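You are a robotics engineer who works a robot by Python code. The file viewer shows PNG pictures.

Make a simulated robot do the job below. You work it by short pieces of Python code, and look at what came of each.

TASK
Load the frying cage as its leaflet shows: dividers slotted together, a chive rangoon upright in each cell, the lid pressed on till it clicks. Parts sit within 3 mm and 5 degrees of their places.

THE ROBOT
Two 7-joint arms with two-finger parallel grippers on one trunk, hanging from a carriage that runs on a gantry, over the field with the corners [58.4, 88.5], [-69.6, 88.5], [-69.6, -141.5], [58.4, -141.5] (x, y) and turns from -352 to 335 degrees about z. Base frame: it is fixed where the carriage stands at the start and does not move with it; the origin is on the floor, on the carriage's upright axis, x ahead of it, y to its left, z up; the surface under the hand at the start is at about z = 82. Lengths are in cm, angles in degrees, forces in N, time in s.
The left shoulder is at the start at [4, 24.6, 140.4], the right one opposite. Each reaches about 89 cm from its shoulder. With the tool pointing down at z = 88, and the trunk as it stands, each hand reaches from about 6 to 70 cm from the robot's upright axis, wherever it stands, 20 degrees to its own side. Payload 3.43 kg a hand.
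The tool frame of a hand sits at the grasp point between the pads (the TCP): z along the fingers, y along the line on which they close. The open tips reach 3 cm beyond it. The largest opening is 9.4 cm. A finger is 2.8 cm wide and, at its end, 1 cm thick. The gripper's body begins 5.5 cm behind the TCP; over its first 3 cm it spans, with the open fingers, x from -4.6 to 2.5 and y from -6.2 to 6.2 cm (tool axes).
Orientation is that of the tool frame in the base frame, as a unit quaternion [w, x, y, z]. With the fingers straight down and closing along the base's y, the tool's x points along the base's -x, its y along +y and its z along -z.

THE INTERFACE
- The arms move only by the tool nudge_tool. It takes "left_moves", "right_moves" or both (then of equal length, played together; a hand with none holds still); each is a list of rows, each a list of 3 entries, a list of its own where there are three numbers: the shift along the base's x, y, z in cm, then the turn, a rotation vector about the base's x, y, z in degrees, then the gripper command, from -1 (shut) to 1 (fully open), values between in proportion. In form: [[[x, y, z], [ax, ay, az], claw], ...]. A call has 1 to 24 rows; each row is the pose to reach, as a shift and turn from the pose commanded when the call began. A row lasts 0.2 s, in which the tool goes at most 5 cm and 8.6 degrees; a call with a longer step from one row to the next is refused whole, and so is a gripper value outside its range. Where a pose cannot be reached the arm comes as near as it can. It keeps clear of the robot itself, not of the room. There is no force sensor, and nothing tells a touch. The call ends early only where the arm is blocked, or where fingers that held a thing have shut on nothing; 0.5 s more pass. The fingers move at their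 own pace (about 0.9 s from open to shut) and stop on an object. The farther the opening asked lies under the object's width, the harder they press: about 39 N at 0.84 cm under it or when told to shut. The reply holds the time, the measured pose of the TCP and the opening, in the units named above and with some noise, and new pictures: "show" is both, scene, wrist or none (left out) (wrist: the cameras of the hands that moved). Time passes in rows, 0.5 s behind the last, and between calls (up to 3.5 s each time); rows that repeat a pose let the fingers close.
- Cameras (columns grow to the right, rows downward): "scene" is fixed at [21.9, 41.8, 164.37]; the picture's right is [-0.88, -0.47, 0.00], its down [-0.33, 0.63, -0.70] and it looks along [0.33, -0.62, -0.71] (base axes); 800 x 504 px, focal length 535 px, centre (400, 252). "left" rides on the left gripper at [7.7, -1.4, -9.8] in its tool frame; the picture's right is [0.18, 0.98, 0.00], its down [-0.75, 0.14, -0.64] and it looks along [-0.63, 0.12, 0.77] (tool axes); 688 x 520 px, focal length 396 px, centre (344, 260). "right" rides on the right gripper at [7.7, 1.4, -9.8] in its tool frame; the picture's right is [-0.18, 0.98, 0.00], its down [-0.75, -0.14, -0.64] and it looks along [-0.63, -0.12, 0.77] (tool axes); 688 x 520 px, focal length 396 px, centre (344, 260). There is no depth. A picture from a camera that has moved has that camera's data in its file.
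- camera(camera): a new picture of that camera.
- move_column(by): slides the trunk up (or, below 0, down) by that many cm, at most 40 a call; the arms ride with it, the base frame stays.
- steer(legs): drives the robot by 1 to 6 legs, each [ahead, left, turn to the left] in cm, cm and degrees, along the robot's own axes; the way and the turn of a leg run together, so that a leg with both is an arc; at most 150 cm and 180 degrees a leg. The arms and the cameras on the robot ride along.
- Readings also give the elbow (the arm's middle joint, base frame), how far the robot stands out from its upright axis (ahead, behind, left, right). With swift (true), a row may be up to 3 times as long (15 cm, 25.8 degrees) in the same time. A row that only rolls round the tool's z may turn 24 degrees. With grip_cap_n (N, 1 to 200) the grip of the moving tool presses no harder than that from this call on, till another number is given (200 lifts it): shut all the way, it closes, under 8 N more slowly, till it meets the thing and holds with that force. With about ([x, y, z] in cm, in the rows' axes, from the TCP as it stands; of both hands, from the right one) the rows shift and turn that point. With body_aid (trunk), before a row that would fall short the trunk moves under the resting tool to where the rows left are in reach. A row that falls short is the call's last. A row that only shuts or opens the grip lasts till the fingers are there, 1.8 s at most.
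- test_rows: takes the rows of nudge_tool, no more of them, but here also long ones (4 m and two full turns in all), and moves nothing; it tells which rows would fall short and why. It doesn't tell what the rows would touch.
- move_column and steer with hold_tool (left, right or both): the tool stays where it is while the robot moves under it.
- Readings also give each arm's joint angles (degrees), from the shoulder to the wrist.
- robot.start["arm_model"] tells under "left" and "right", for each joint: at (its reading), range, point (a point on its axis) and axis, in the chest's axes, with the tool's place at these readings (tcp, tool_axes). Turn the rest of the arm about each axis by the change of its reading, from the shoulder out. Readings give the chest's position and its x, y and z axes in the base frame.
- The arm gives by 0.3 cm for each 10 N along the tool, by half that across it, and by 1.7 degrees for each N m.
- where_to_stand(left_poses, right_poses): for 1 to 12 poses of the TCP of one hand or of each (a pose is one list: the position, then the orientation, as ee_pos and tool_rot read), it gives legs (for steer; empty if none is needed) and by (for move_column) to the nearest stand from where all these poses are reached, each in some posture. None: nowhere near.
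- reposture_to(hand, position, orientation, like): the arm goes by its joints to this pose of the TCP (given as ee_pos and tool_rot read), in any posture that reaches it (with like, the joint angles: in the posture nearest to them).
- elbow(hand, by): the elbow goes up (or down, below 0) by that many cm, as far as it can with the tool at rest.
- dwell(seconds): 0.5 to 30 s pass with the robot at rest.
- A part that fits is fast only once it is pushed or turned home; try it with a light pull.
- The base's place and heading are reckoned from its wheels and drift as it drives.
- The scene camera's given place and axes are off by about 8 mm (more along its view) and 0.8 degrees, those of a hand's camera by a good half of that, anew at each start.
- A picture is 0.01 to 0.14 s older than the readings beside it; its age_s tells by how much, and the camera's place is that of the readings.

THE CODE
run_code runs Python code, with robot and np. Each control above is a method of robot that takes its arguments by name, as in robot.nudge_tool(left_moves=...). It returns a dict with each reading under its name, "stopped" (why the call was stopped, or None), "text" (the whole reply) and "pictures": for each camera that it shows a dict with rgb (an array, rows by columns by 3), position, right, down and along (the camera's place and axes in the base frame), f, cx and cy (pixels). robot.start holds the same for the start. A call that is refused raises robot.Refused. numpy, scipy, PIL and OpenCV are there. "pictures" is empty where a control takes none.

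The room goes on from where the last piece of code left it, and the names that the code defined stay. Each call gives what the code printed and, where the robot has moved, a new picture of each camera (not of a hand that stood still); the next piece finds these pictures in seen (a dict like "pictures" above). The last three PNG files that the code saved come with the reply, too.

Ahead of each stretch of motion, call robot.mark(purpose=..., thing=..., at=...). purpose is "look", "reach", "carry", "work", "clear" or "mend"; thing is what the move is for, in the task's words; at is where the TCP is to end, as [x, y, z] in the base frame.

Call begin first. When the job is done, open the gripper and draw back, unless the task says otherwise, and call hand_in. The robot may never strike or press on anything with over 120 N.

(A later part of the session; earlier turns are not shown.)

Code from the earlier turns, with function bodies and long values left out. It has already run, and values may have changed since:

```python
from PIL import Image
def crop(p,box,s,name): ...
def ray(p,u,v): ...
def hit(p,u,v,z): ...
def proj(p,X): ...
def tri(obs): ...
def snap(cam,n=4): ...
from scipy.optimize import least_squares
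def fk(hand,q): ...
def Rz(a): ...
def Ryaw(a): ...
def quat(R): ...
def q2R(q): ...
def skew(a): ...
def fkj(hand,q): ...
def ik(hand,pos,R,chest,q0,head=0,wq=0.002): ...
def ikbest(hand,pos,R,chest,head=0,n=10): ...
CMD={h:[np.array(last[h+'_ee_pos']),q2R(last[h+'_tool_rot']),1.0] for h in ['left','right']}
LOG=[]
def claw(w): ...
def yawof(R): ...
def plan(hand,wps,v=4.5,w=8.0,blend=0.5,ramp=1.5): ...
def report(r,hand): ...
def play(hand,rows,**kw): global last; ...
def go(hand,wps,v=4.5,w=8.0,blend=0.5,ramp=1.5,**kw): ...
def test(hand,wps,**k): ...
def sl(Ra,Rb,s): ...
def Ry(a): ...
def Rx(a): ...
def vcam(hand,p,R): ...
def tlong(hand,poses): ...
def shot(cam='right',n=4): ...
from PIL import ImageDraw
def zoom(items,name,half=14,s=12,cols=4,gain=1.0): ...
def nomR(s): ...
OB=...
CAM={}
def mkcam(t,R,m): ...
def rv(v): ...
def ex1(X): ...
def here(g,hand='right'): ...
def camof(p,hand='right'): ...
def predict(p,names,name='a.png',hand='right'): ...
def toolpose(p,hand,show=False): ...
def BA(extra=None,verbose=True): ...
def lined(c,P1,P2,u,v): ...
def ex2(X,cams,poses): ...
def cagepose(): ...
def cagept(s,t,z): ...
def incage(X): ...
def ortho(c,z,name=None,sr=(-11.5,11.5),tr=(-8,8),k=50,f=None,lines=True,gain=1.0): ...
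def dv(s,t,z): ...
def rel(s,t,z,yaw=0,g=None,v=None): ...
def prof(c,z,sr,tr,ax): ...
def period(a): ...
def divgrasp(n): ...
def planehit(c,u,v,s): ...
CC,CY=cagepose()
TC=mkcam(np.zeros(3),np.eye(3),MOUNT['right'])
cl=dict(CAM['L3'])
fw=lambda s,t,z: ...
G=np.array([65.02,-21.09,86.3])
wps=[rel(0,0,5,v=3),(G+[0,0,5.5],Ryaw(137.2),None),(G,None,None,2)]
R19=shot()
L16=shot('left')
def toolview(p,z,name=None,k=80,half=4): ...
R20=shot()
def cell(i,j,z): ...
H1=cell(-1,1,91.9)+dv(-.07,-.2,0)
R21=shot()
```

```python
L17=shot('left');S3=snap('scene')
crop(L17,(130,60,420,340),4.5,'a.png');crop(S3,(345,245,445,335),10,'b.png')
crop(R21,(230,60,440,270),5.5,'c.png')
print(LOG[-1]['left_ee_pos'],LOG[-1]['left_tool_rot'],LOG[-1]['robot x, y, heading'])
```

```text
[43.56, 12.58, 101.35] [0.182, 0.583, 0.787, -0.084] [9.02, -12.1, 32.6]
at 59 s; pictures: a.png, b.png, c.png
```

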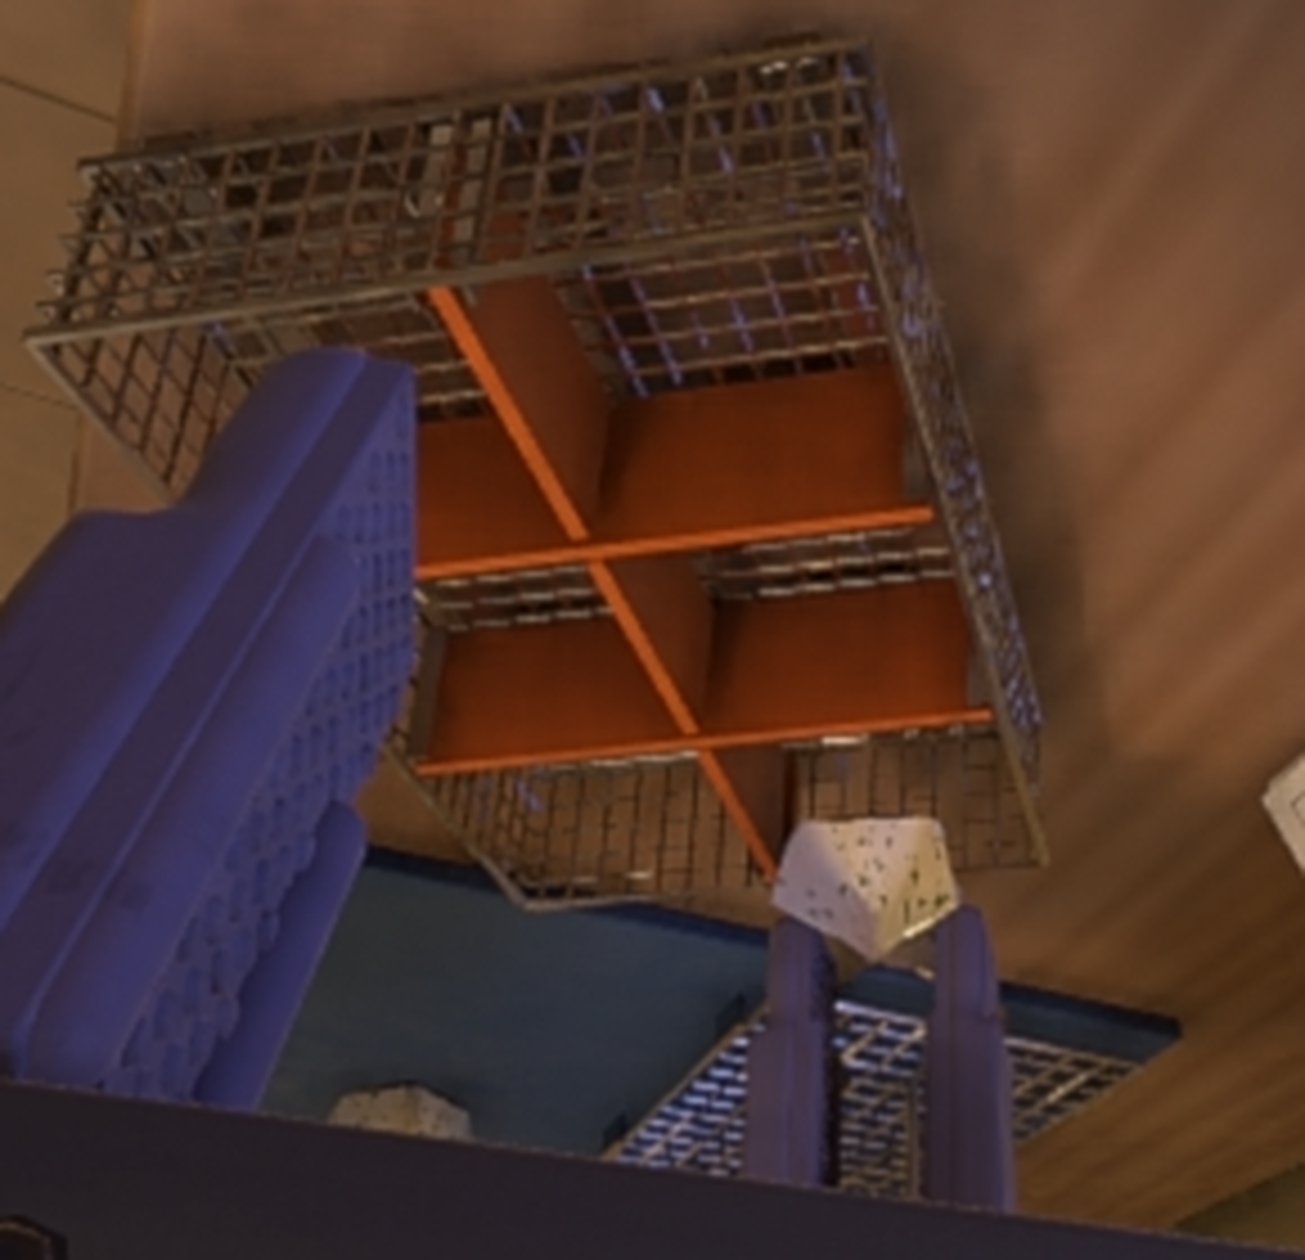

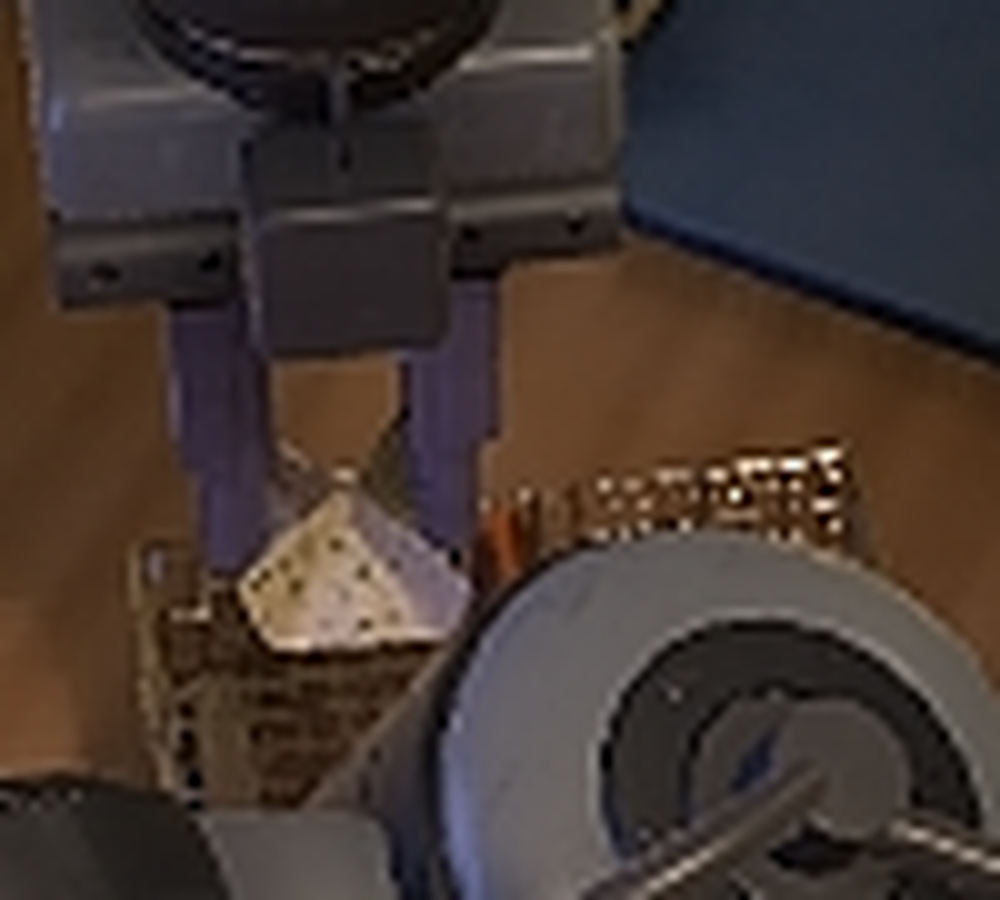

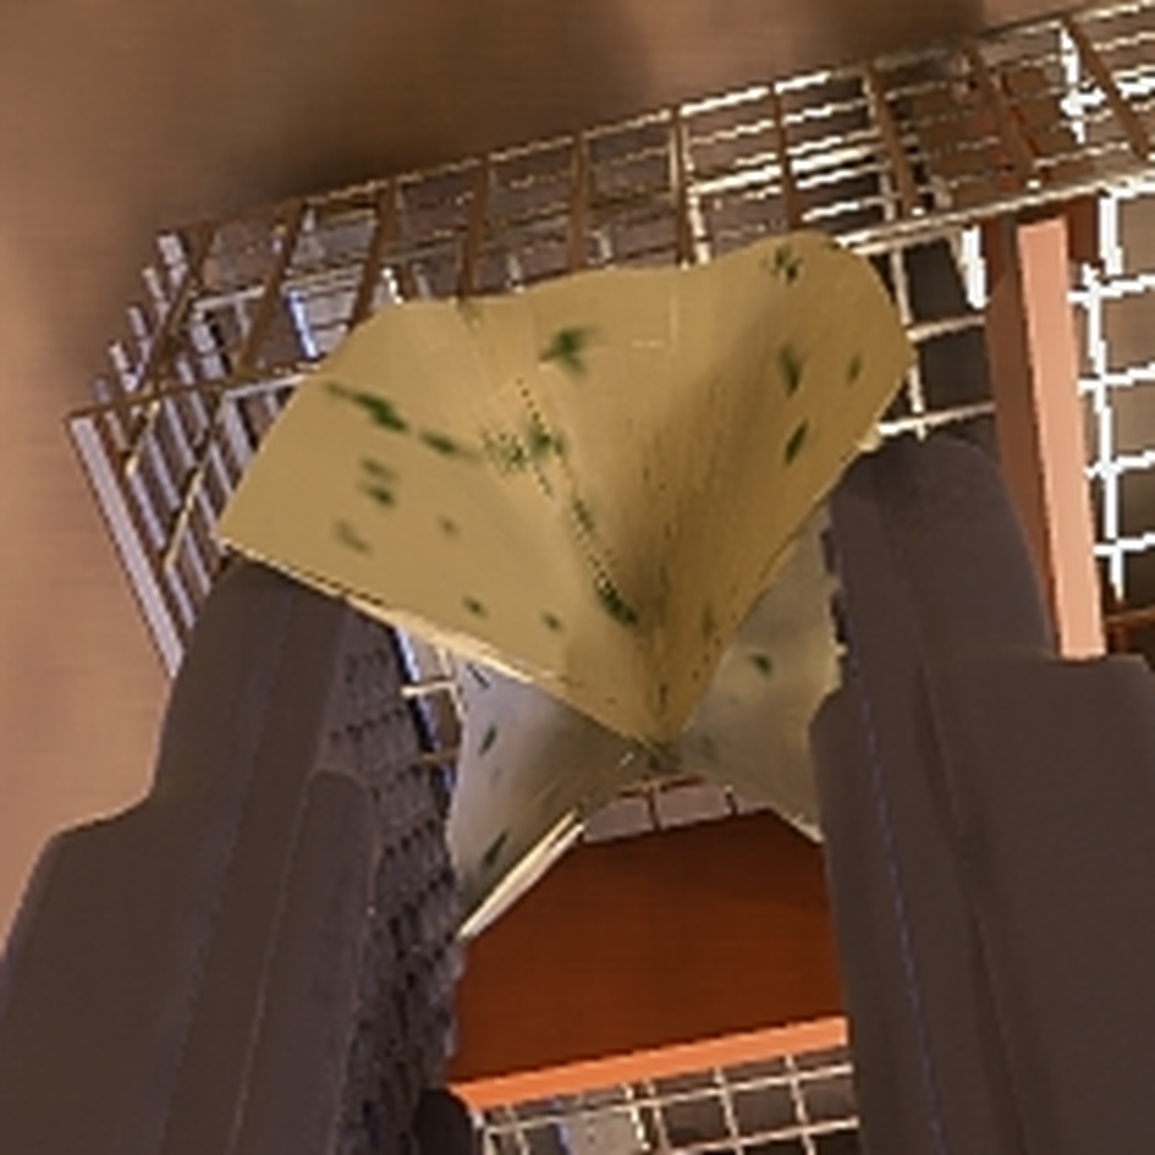

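```python
CG=dict(A=(-10.17,6.79,86.56),B=(10.17,6.79,86.56),C=(10.17,-6.79,86.56),D=(-10.17,-6.79,86.56),X1=(-3.36,0,86.38),X2=(3.39,0,86.38))
def fitcage(obs,setit=True):
    global CC,CY
    def P(x,n):
        s,t,z=CG[n];a=np.radians(x[2]);return np.array([x[0]+s*np.cos(a)+t*np.sin(a),x[1]+s*np.sin(a)-t*np.cos(a),z])
    r=least_squares(lambda x:np.concatenate([proj(c,P(x,n))-[u,v] for c,n,u,v in obs]),[CC[0],CC[1],CY])
    print('cage',r.x,'res',r.fun.round(1))
    if setit: CC=np.array([r.x[0],r.x[1],86.56]);CY=r.x[2]
    return r.x
c21=camof(R21)
oL=[(cl,'C',130+27/4.5,60+339/4.5),(cl,'B',130+862/4.5,60+219/4.5),(cl,'A',130+1044/4.5,60+864/4.5),(cl,'D',130+525/4.5,60+905/4.5),(cl,'X2',130+590/4.5,60+551/4.5),(cl,'X1',130+697/4.5,60+742/4.5)]
oR=[(c21,'A',243.5,136),(c21,'D',618,50)]
fitcage(oL,False);fitcage(oR,False);fitcage(oL+oR)
TM=dict(NL=(1.97,-2.18,0),NR=(2.36,2.16,0),FL=(-1.96,-2.16,0),FR=(-2.38,2.16,0),M=(0,0.1,-.1))
def fitrang(obs,X0,yaw0,tilt=True,z=None):
    def f(x):
        R=rv(x[3:])@Ryaw(yaw0)
        return np.r_[np.concatenate([proj(c,x[:3]+R@TM[n])-[u,v] for c,n,u,v in obs]),x[3:5]/(5 if tilt else .01),[] if z is None else (x[2]-z)/.01]
    r=least_squares(f,np.r_[X0,0,0,0]);print('rangoon',r.x[:3],'rot',r.x[3:],'res',r.fun.round(1));return r.x
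t,R=toolpose(R21,'right')
x=fitrang([(c21,'NL',269.6,158),(c21,'NR',396,125),(c21,'M',350,196.5),(cl,'FR',301.5,260),(cl,'FL',343.5,260.5),(cl,'M',325,273)],t-[0,0,2.7],126)
print('in tool',R.T@(x[:3]-t),'in cage',incage(x[:3]),incage(t))
zoom([(R21,243.5,136),(R21,618,50),(R21,396,125),(R21,350,196.5),(L17,301.5,260),(L17,343.5,260.5),(L17,325,273),(R19,352,214)],'a.png')
```

```text
cage [ 46.52  -7.24 127.94] res [ 0.4 -0.  -0.2  0.4  0.1  0.1 -0.   0.7 -0.4 -0.7  0.1 -0.8]
cage [ 46.61  -7.34 128.15] res [ 1.2 -0.5 -1.1 -0.2]
cage [ 46.58  -7.33 128.15] res [ 1.1  1.3 -0.4  1.4  0.5  0.4  0.7  1.1 -0.1  0.1  0.5 -0.2  1.9  0.1
 -0.8  0.7]
rangoon [ 54.21 -11.85  89.37] rot [-5.54  0.31  1.72] res [-0.9  0.8  2.5 -1.9 -1.6  1.5 -0.4  1.6  0.4 -2.5  1.  -1.7 -1.1  0.1]
in tool [-0.27 -0.01  2.79] in cage [-8.27  3.2  89.37] [-8.53  3.18 92.17]
at 59 s; pictures: a.png
```

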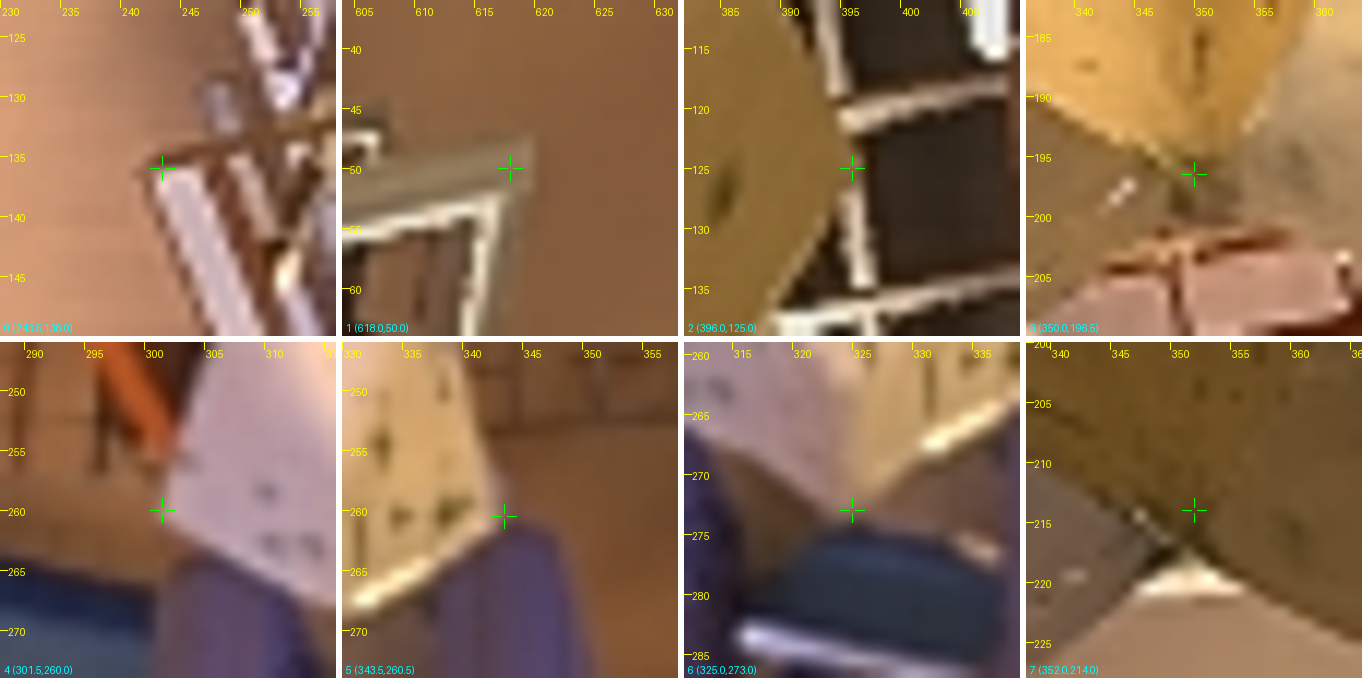

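```python
robot.mark(purpose='mend',thing='chive rangoon 1',at=cell(-1,1,88.5).tolist())
r=go('right',[rel(.7,.1,.15,.3,v=.5),rel(1.6,.2,-.3,.5,v=.6),rel(1.6,.2,-1.7,.5,v=.7)],blend=.3)
R22=shot();L18=shot('left');print(incage(toolpose(R22,'right',True)[0]))
crop(L18,(130,60,420,340),4.5,'a.png');ortho(camof(R22),86.45,'b.png',sr=(-12,11));toolview(R22,2.8,'c.png')
```

```text
t 60.4 stop None pos [53.31, -10.62, 90.21] cmd [ 53.35 -10.6   90.2 ] yaw 126.00 roterr [ 0.15  0.05 -0.36] grip 2.83 
  q [74.5, 43.1, -115.3, 104.6, -57.1, -19.4, 55.1] elbow [58.64, -34.59, 131.83] chest [9.15, -11.94, 140.36]
read [ 53.31 -10.62  90.21] 126.00 cam [ 53.27 -10.69  90.1 ] 126.03 [0.04 0.   0.03]
[-6.76  3.22 90.16]
at 60 s; pictures: scene, right, a.png, b.png, c.png
```

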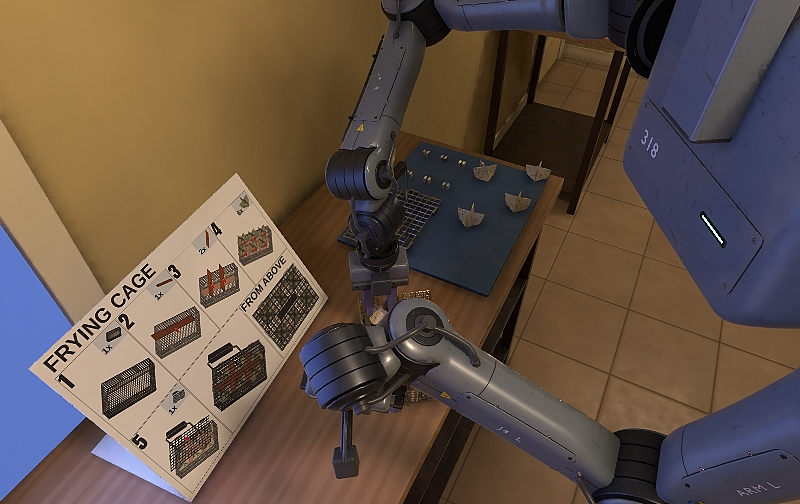

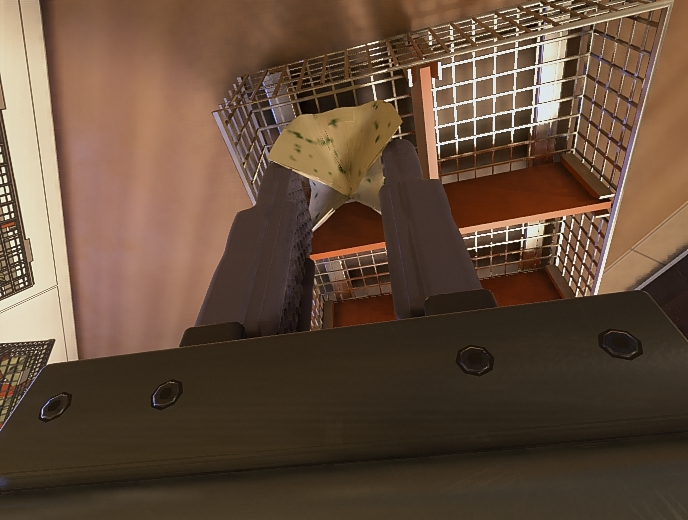

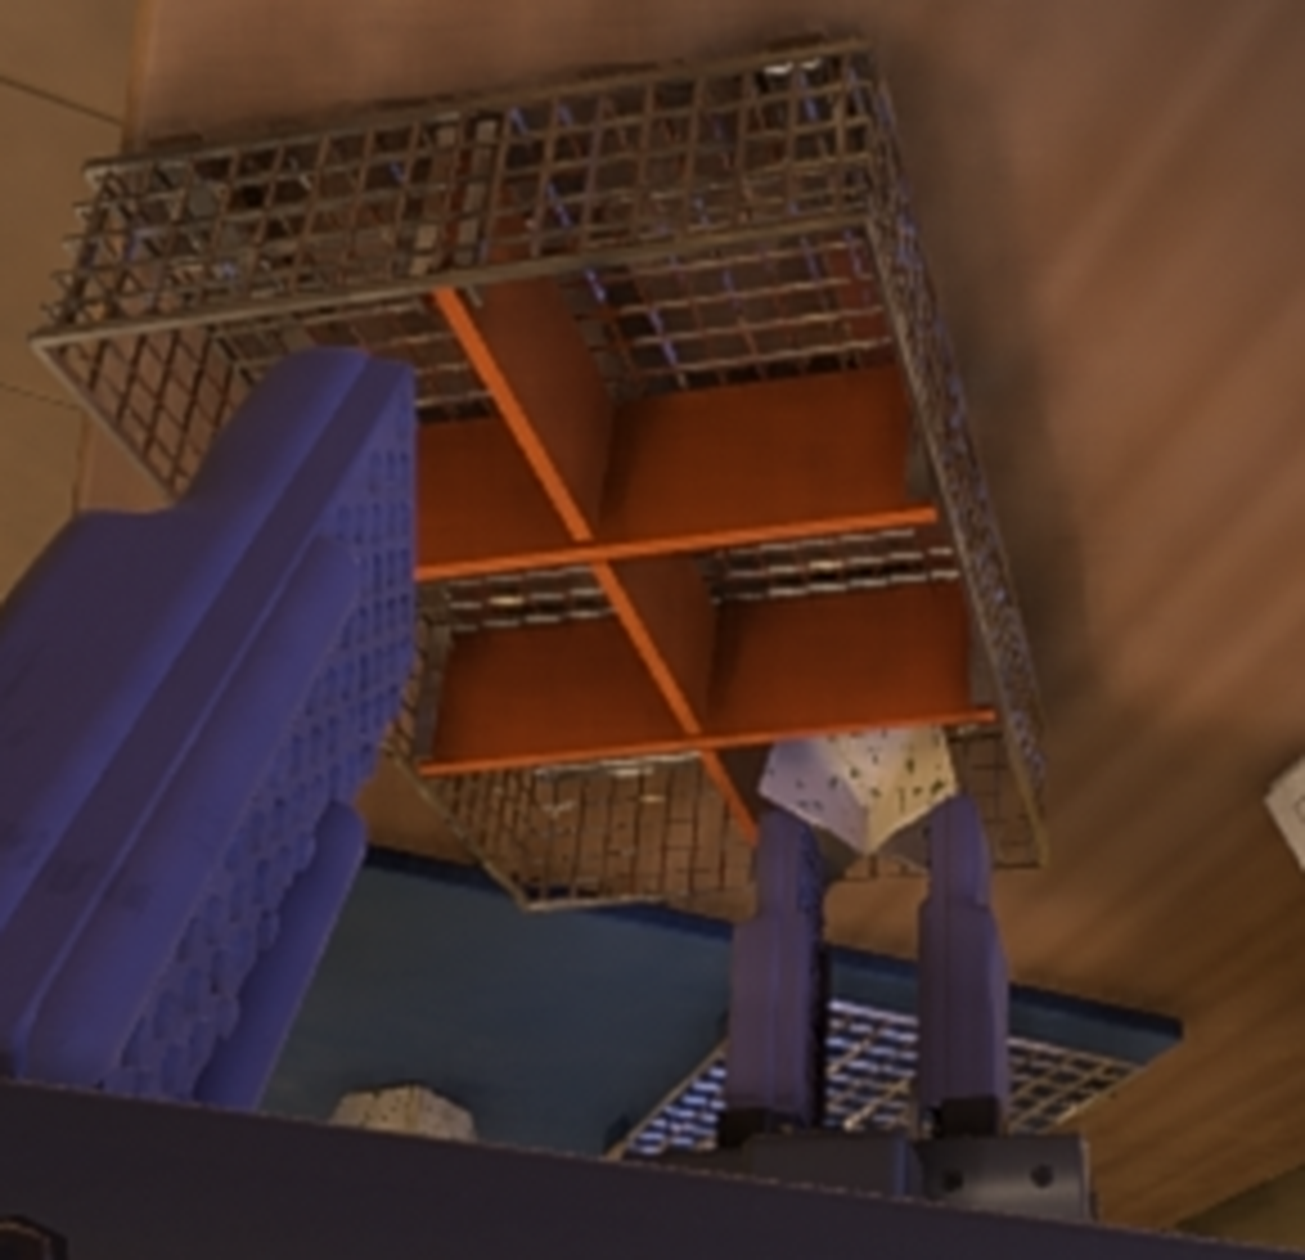

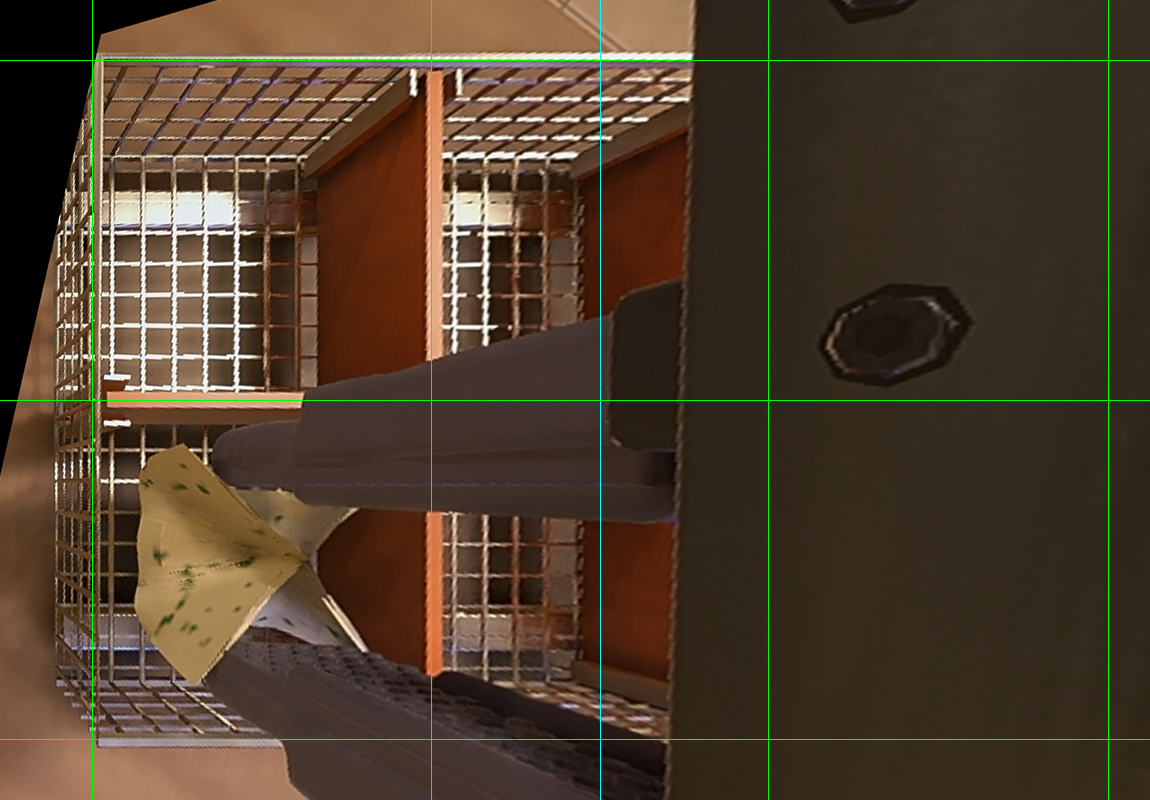

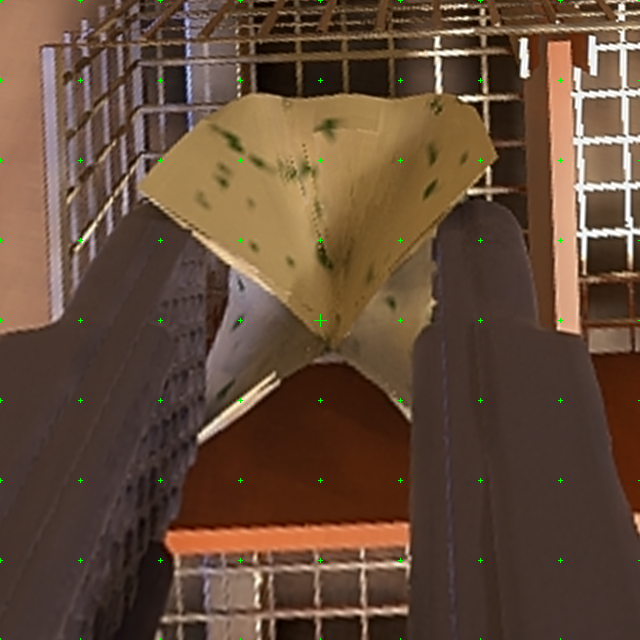

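```python
c22=camof(R22);t,R=toolpose(R22,'right')
def tv(px,py,z,k=80,half=4): return proj(TC,[-(py/k-half),px/k-half,z])
x=fitrang([(c22,'NL',*tv(139,188,2.8)),(c22,'NR',*tv(497,157,2.8)),(c22,'M',*tv(331,349,2.8)),(cl,'FR',130+757/4.5-.7,60+793/4.5),(cl,'FL',130+957/4.5-.7,60+795/4.5),(cl,'M',130+866/4.5-.7,60+853/4.5)],t-[0,0,2.7],126)
Rr=rv(x[3:])@Ryaw(126);b=x[:3]+Rr@[0,0,2.9]
print('top',incage(x[:3]),'base',incage(b),'yaw',yawof(Rr),'tool',R.T@(x[:3]-t))
e=np.array([-6.70,3.40,82.85])-incage(b);print(e)
assert abs(e[0])<.5 and abs(e[1])<.5 and -2.1<e[2]<-1.2
r=go('right',[rel(e[0],e[1],-.7,CY-yawof(Rr),v=.6),rel(e[0],e[1],e[2],CY-yawof(Rr),v=.5)],blend=.3)
R23=shot();L19=shot('left');print(incage(toolpose(R23,'right',True)[0]))
crop(L19,(260,190,380,290),8,'a.png');ortho(camof(R23),86.45,'b.png',sr=(-12,11));toolview(R23,2.75,'c.png')
```

```text
rangoon [ 53.16 -10.55  87.61] rot [-2.6  -2.59  0.04] res [ 0.3  0.3  0.6 -0.5 -0.8  0.3  0.4  0.5 -0.5 -0.3  0.9 -0.5 -0.5 -0.5]
top [-6.6   3.18 87.61] base [-6.78  3.21 84.71] yaw 126.02327610274192 tool [-0.15  0.04  2.55]
[ 0.08  0.19 -1.86]
t 61.7 stop None pos [53.49, -10.48, 88.71] cmd [ 53.45 -10.41  88.34] yaw 128.46 roterr [ 0.04  0.61 -0.03] grip 2.83 
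  q [73.1, 41.8, -115.7, 101.8, -55.4, -18.8, 51.1] elbow [58.52, -33.72, 130.93] chest [9.16, -11.97, 140.39]
read [ 53.49 -10.48  88.71] 128.46 cam [ 53.54 -10.52  88.59] 128.47 [-0.01  0.02  0.01]
[-6.78  3.49 88.65]
at 62 s; pictures: scene, right, a.png, b.png, c.png
```

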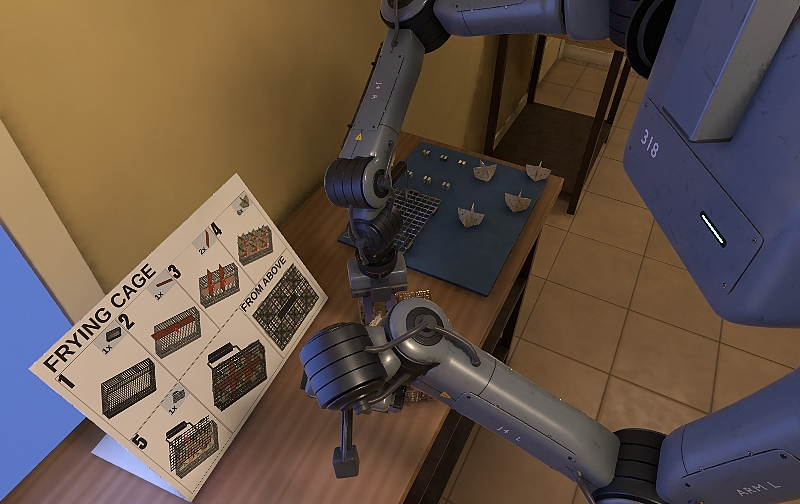

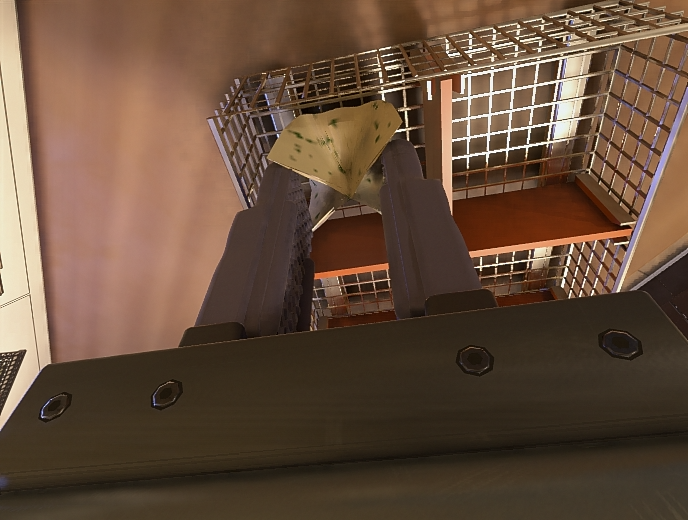

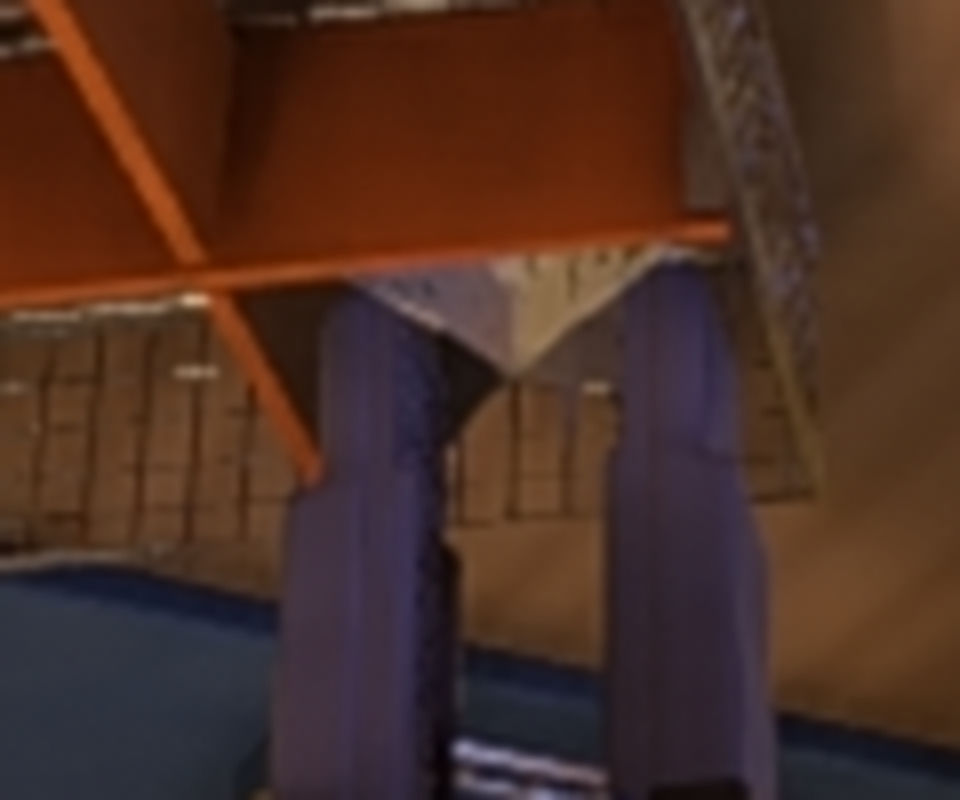

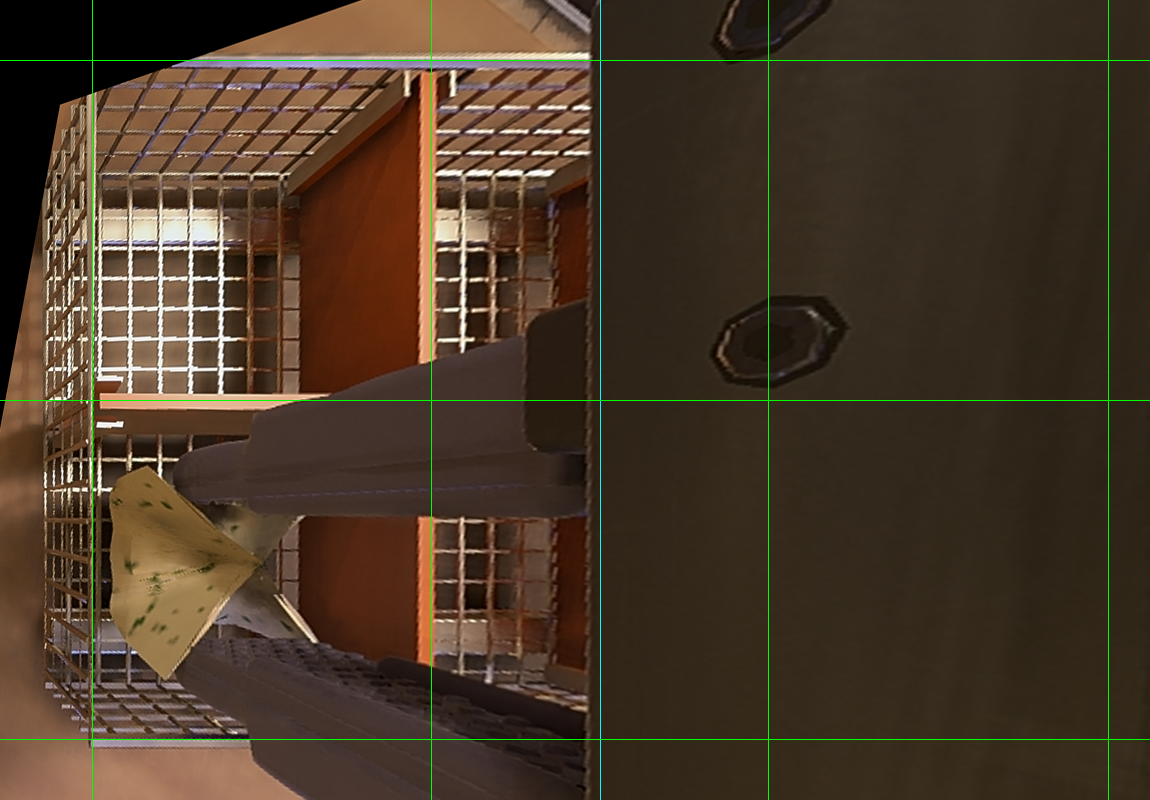

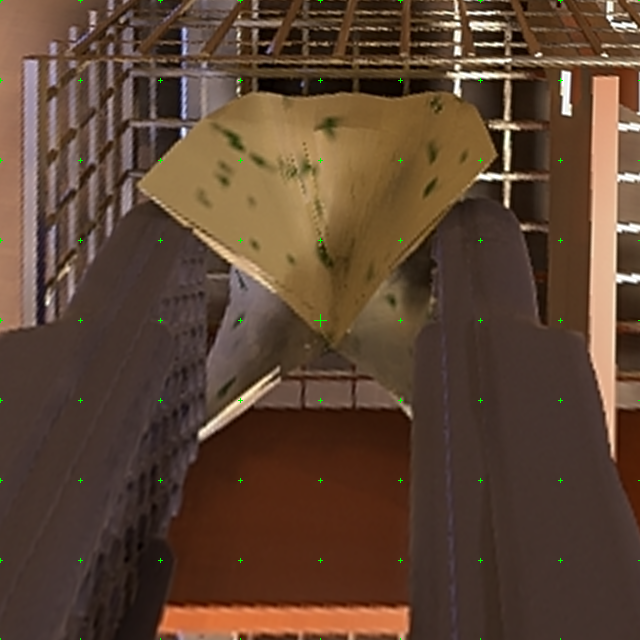

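```python
r=play('right',[[[0,0,-.25],[0,0,0],-1],[[0,0,-.25],[0,0,0],claw(3.9)]])
R24=shot();print(incage(toolpose(R24,'right',True)[0]))
def cellview(p,i,j,name,z=85.8):
    c=camof(p);s0,t0=6.76*i,3.39*j;k=70
    M=Image.new('RGB',(2*9*k+10,9*k))
    for n,zz in enumerate((86.45,z)):
        im=ortho(c,zz,None,(s0-4.5,s0+4.5),(t0-4.5,t0+4.5),k,lines=(n==0));d=ImageDraw.Draw(im)
        if n:
            for a in TM.values():
                x=(4.5-a[0])*k;y=(4.5-a[1])*k;d.ellipse([x-.3*k,y-.3*k,x+.3*k,y+.3*k],outline=(0,255,255));d.ellipse([x-2,y-2,x+2,y+2],fill=(0,255,255))
        M.paste(im,(n*(9*k+10),0))
    M.save(name)
cellview(R24,-1,1,'a.png')
```

```text
t 62.7 stop None pos [53.5, -10.5, 88.04] cmd [ 53.45 -10.41  88.09] yaw 128.56 roterr [-0.1   0.05  0.08] grip 3.92 
  q [72.5, 41.4, -116.0, 101.0, -54.9, -19.5, 50.8] elbow [58.39, -33.39, 130.95] chest [9.16, -11.94, 140.34]
read [ 53.5  -10.5   88.04] 128.56 cam [ 53.5  -10.6   87.95] 128.54 [ 0.   -0.   -0.02]
[-6.81  3.45 88.  ]
at 63 s; pictures: scene, right, a.png
```

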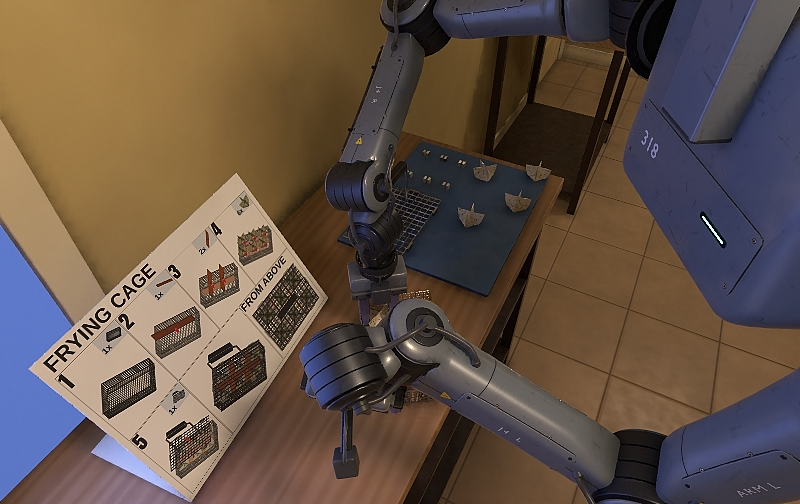

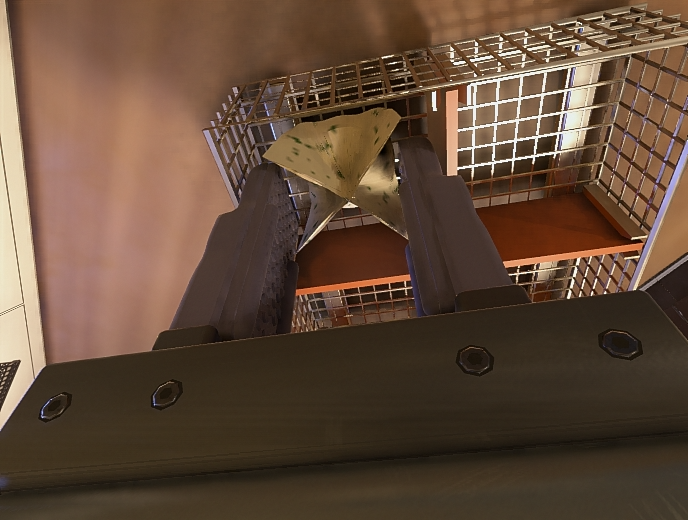

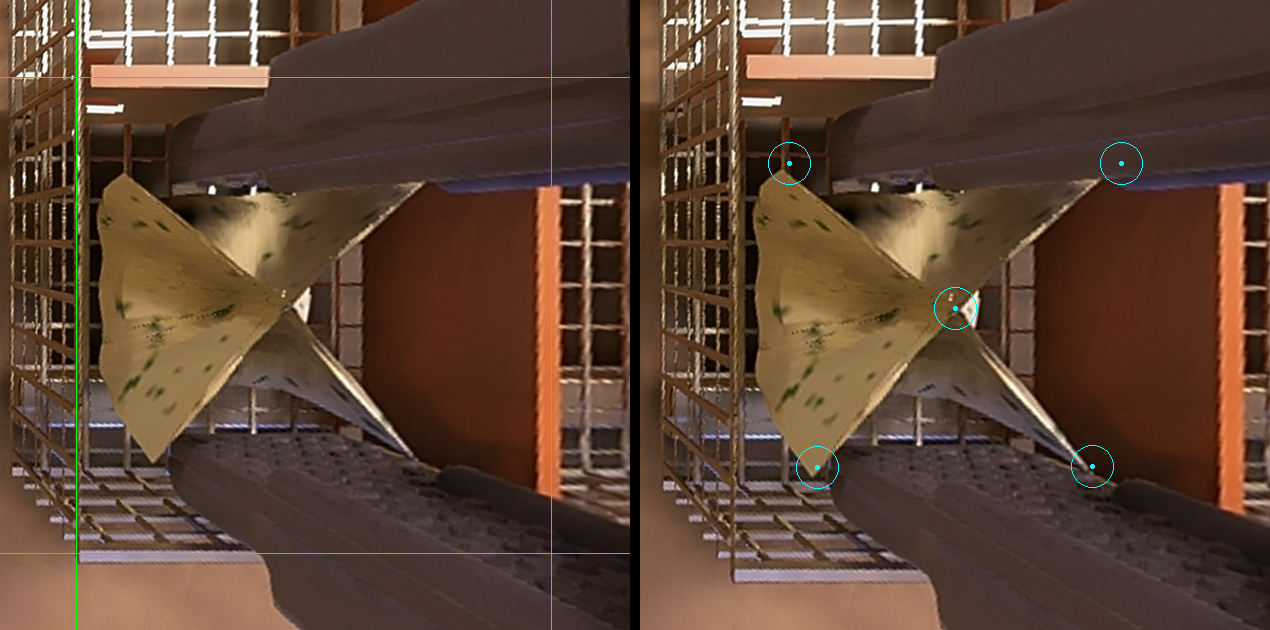

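```python
c=CAM['R0'];f44=lambda a,b:(95+a/4.4,95+b/4.4)
RG={}
def rg(n,obs,X0,y0,z):
    x=fitrang(obs,[*X0,z],y0,False,z);RG[n]=(x[:3],y0+x[5])
rg('r1',[(c,'NL',*f44(1075,447)),(c,'FL',*f44(1201,512)),(c,'FR',*f44(1307,397))],(49.8,-44.9),48,85.9)
rg('r2',[(c,'NL',*f44(650,78)),(c,'FL',*f44(596,227)),(c,'FR',*f44(759,322))],(42.2,-54.7),-41,85.9)
rg('r3',[(c,'FL',*f44(97,156)),(c,'FR',*f44(55,303)),(c,'NR',*f44(254,387))],(41.5,-68.3),-130,85.9)
rg('r4',[(CAM[k],n,*OB[k][m]) for k in ('R3','R15') for n,m in (('FL','r4'),('FR','r4c'),('NR','r4b'))],(52.9,-62.2),86,85.9)
rg('r6',[(CAM[k],n,*OB[k][m]) for k in ('R2','R3','R4','R11') for n,m in (('NL','r6a'),('FL','r6b'),('FR','r6')) if m in OB[k]],(77.6,-57),106,84.92)
print(RG)
def reach(n,label,flip=0,via=[]):
    X,y=RG[n];G=X+[0,0,2.1]
    robot.mark(purpose='reach',thing=label,at=G.tolist())
    up=CMD['right'][0].copy();up[2]=93
    wps=[(up,None,None,2.5),(up,None,claw(4.8))]+via+[(G+[0,0,5],Ryaw(y+flip),None),(G,None,None,2)]
    test('right',wps,blend=.5)
    go('right',wps,blend=.5)
    p=shot();t,R=toolpose(p,'right',True);print('top in tool z',t[2]-X[2])
    im=toolview(p,t[2]-X[2]);d=ImageDraw.Draw(im);sg=-1 if flip else 1
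    for a in TM.values():
        x=(4+sg*a[1])*80;yy=(4-sg*a[0])*80;d.ellipse([x-5,yy-5,x+5,yy+5],outline=(0,255,255))
    im.save('a.png');return p
R25=reach('r1','chive rangoon 2')
```

```text
rangoon [ 49.7  -44.97  85.9 ] rot [0.  0.  0.3] res [-0.6  0.1  0.   0.3  0.5 -0.2  0.   0.  -0. ]
rangoon [ 41.94 -54.84  85.9 ] rot [ 0.   -0.    1.51] res [ 0.1  0.1 -0.3 -0.1  0.3 -0.   0.  -0.  -0. ]
rangoon [ 41.31 -68.11  85.9 ] rot [ 0.   -0.    1.22] res [ 0.2  0.3 -0.4  0.   0.2 -0.4  0.  -0.   0. ]
rangoon [ 53.04 -62.16  85.9 ] rot [-0.  -0.   1.4] res [ 0.8 -0.4 -0.   1.6 -0.6 -0.5  0.1 -0.9  0.7  2.  -0.7 -0.9 -0.  -0.
 -0.1]
rangoon [ 77.75 -57.07  84.92] rot [ 0.   -0.    1.88] res [ 0.5  0.3 -0.1 -0.4 -0.4  1.2  0.4  0.3  0.3 -0.2 -0.  -0.8  0.3 -0.5
 -0.7  0.2  0.  -0.   0.2]
{'r1': (array([ 49.7 , -44.97,  85.9 ]), np.float64(48.29855376915323)), 'r2': (array([ 41.94, -54.84,  85.9 ]), np.float64(-39.49271466294403)), 'r3': (array([ 41.31, -68.11,  85.9 ]), np.float64(-128.77877659690984)), 'r4': (array([ 53.04, -62.16,  85.9 ]), np.float64(87.40137312112337)), 'r6': (array([ 77.75, -57.07,  84.92]), np.float64(107.87854290255517))}
16 every row is in reach
t 66.2 stop None pos [49.77, -44.91, 87.95] cmd [ 49.7  -44.97  88.  ] yaw 48.41 roterr [-0.    0.    0.12] grip 4.86 
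  q [64.5, 94.7, -125.9, 113.3, -30.3, -18.2, 81.6] elbow [43.34, -59.74, 138.33] chest [9.25, -11.86, 140.15]
read [ 49.77 -44.91  87.95] 48.41 cam [ 49.78 -44.94  88.03] 48.36 [ 0.09  0.1  -0.05]
top in tool z 2.090093751136706
at 66 s; pictures: scene, right, a.png
```

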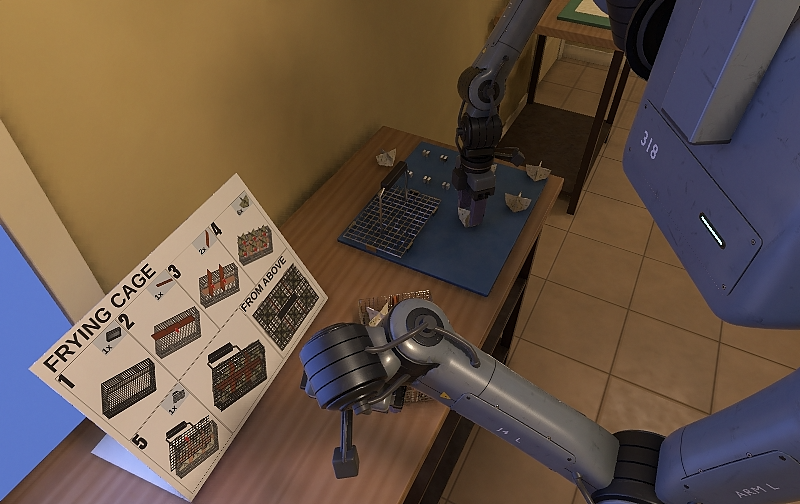

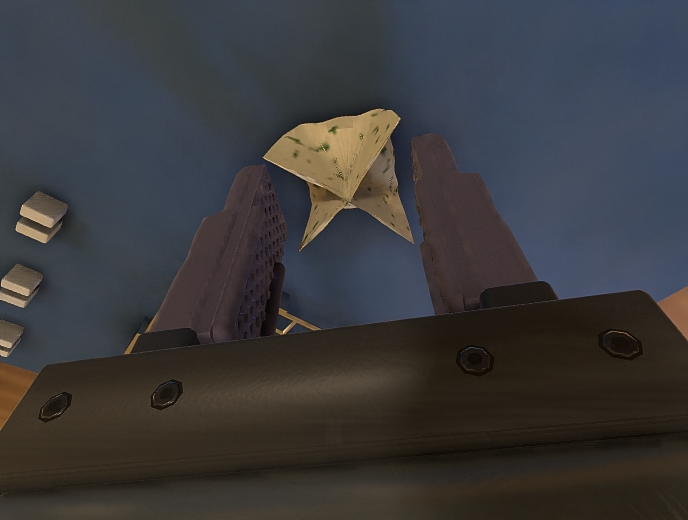

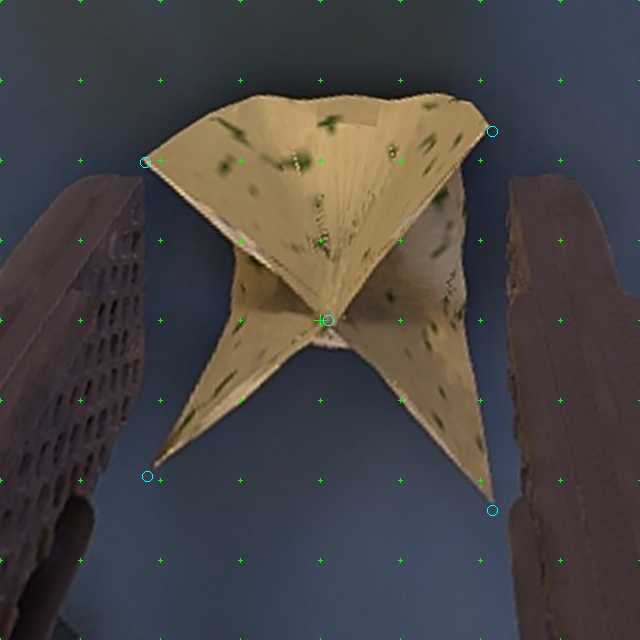

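```python
r=play('right',[[[0,0,0],[0,0,0],-1]],grip_cap_n=6)
R26=shot();toolview(R26,2.09,'a.png')
def carrywps(i,j,via=[],zc=95.5):
    up=CMD['right'][0].copy();u1=up+[0,0,1];up[2]=zc
    return [(u1,None,None,1.2),(up,None,None,3)]+via+[(cell(i,j,zc),Ryaw(CY),None),(cell(i,j,89.2),None,None,1.8)]
test('right',carrywps(1,1),blend=.5)
```

```text
t 67.9 stop None pos [49.75, -44.93, 87.96] cmd [ 49.7  -44.97  88.  ] yaw 48.41 roterr [-0.    0.    0.12] grip 3.02 
  q [64.5, 94.8, -125.9, 113.3, -30.3, -18.2, 81.6] elbow [43.34, -59.68, 138.67] chest [9.25, -11.87, 140.15]
19 every row is in reach
at 68 s; pictures: scene, right, a.png
```

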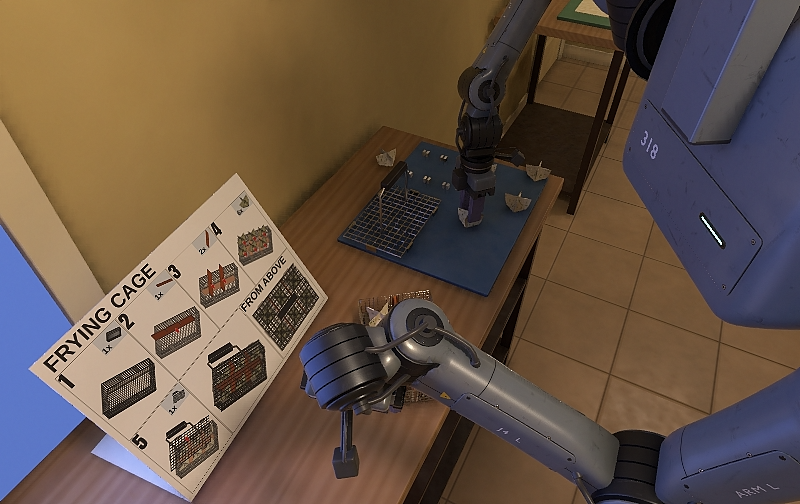

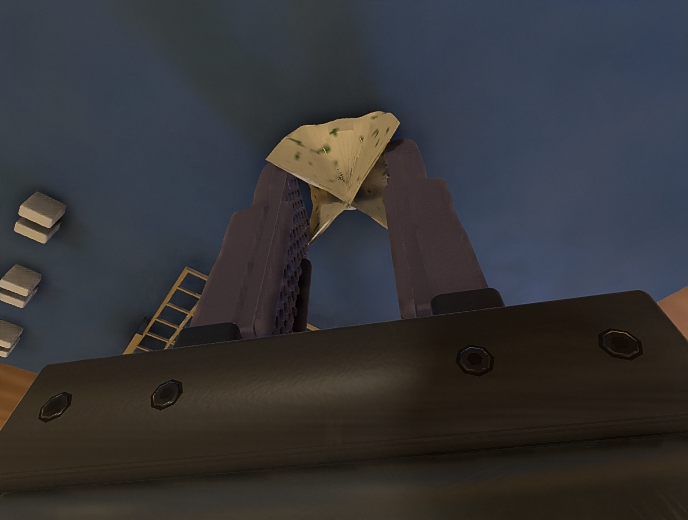

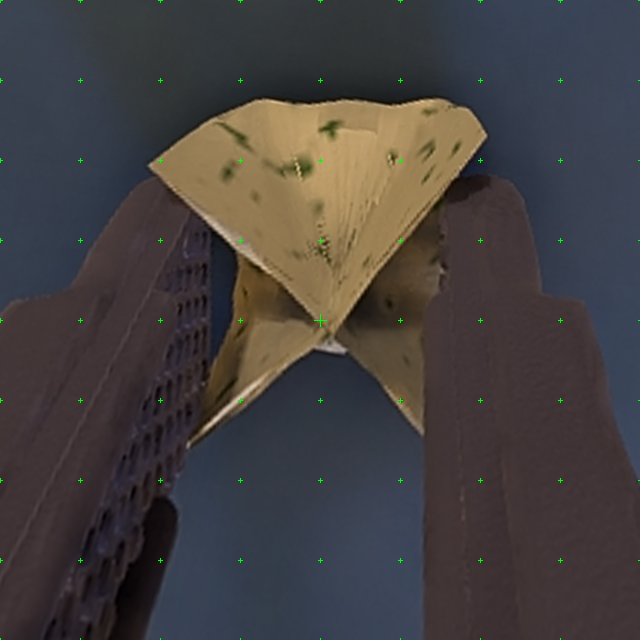

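```python
robot.mark(purpose='carry',thing='chive rangoon 2',at=cell(1,1,87.9).tolist())
r=go('right',[rel(0,0,2.2,v=1.0)])
R27=shot();toolview(R27,2.09,'a.png')
```

```text
t 69.4 stop None pos [49.74, -44.97, 90.21] cmd [ 49.7  -44.97  90.2 ] yaw 48.41 roterr [ 0.05 -0.1   0.12] grip 2.79 
  q [65.2, 98.8, -123.0, 116.4, -34.3, -18.5, 81.0] elbow [41.53, -60.74, 139.6] chest [9.24, -11.86, 140.15]
at 69 s; pictures: scene, right, a.png
```

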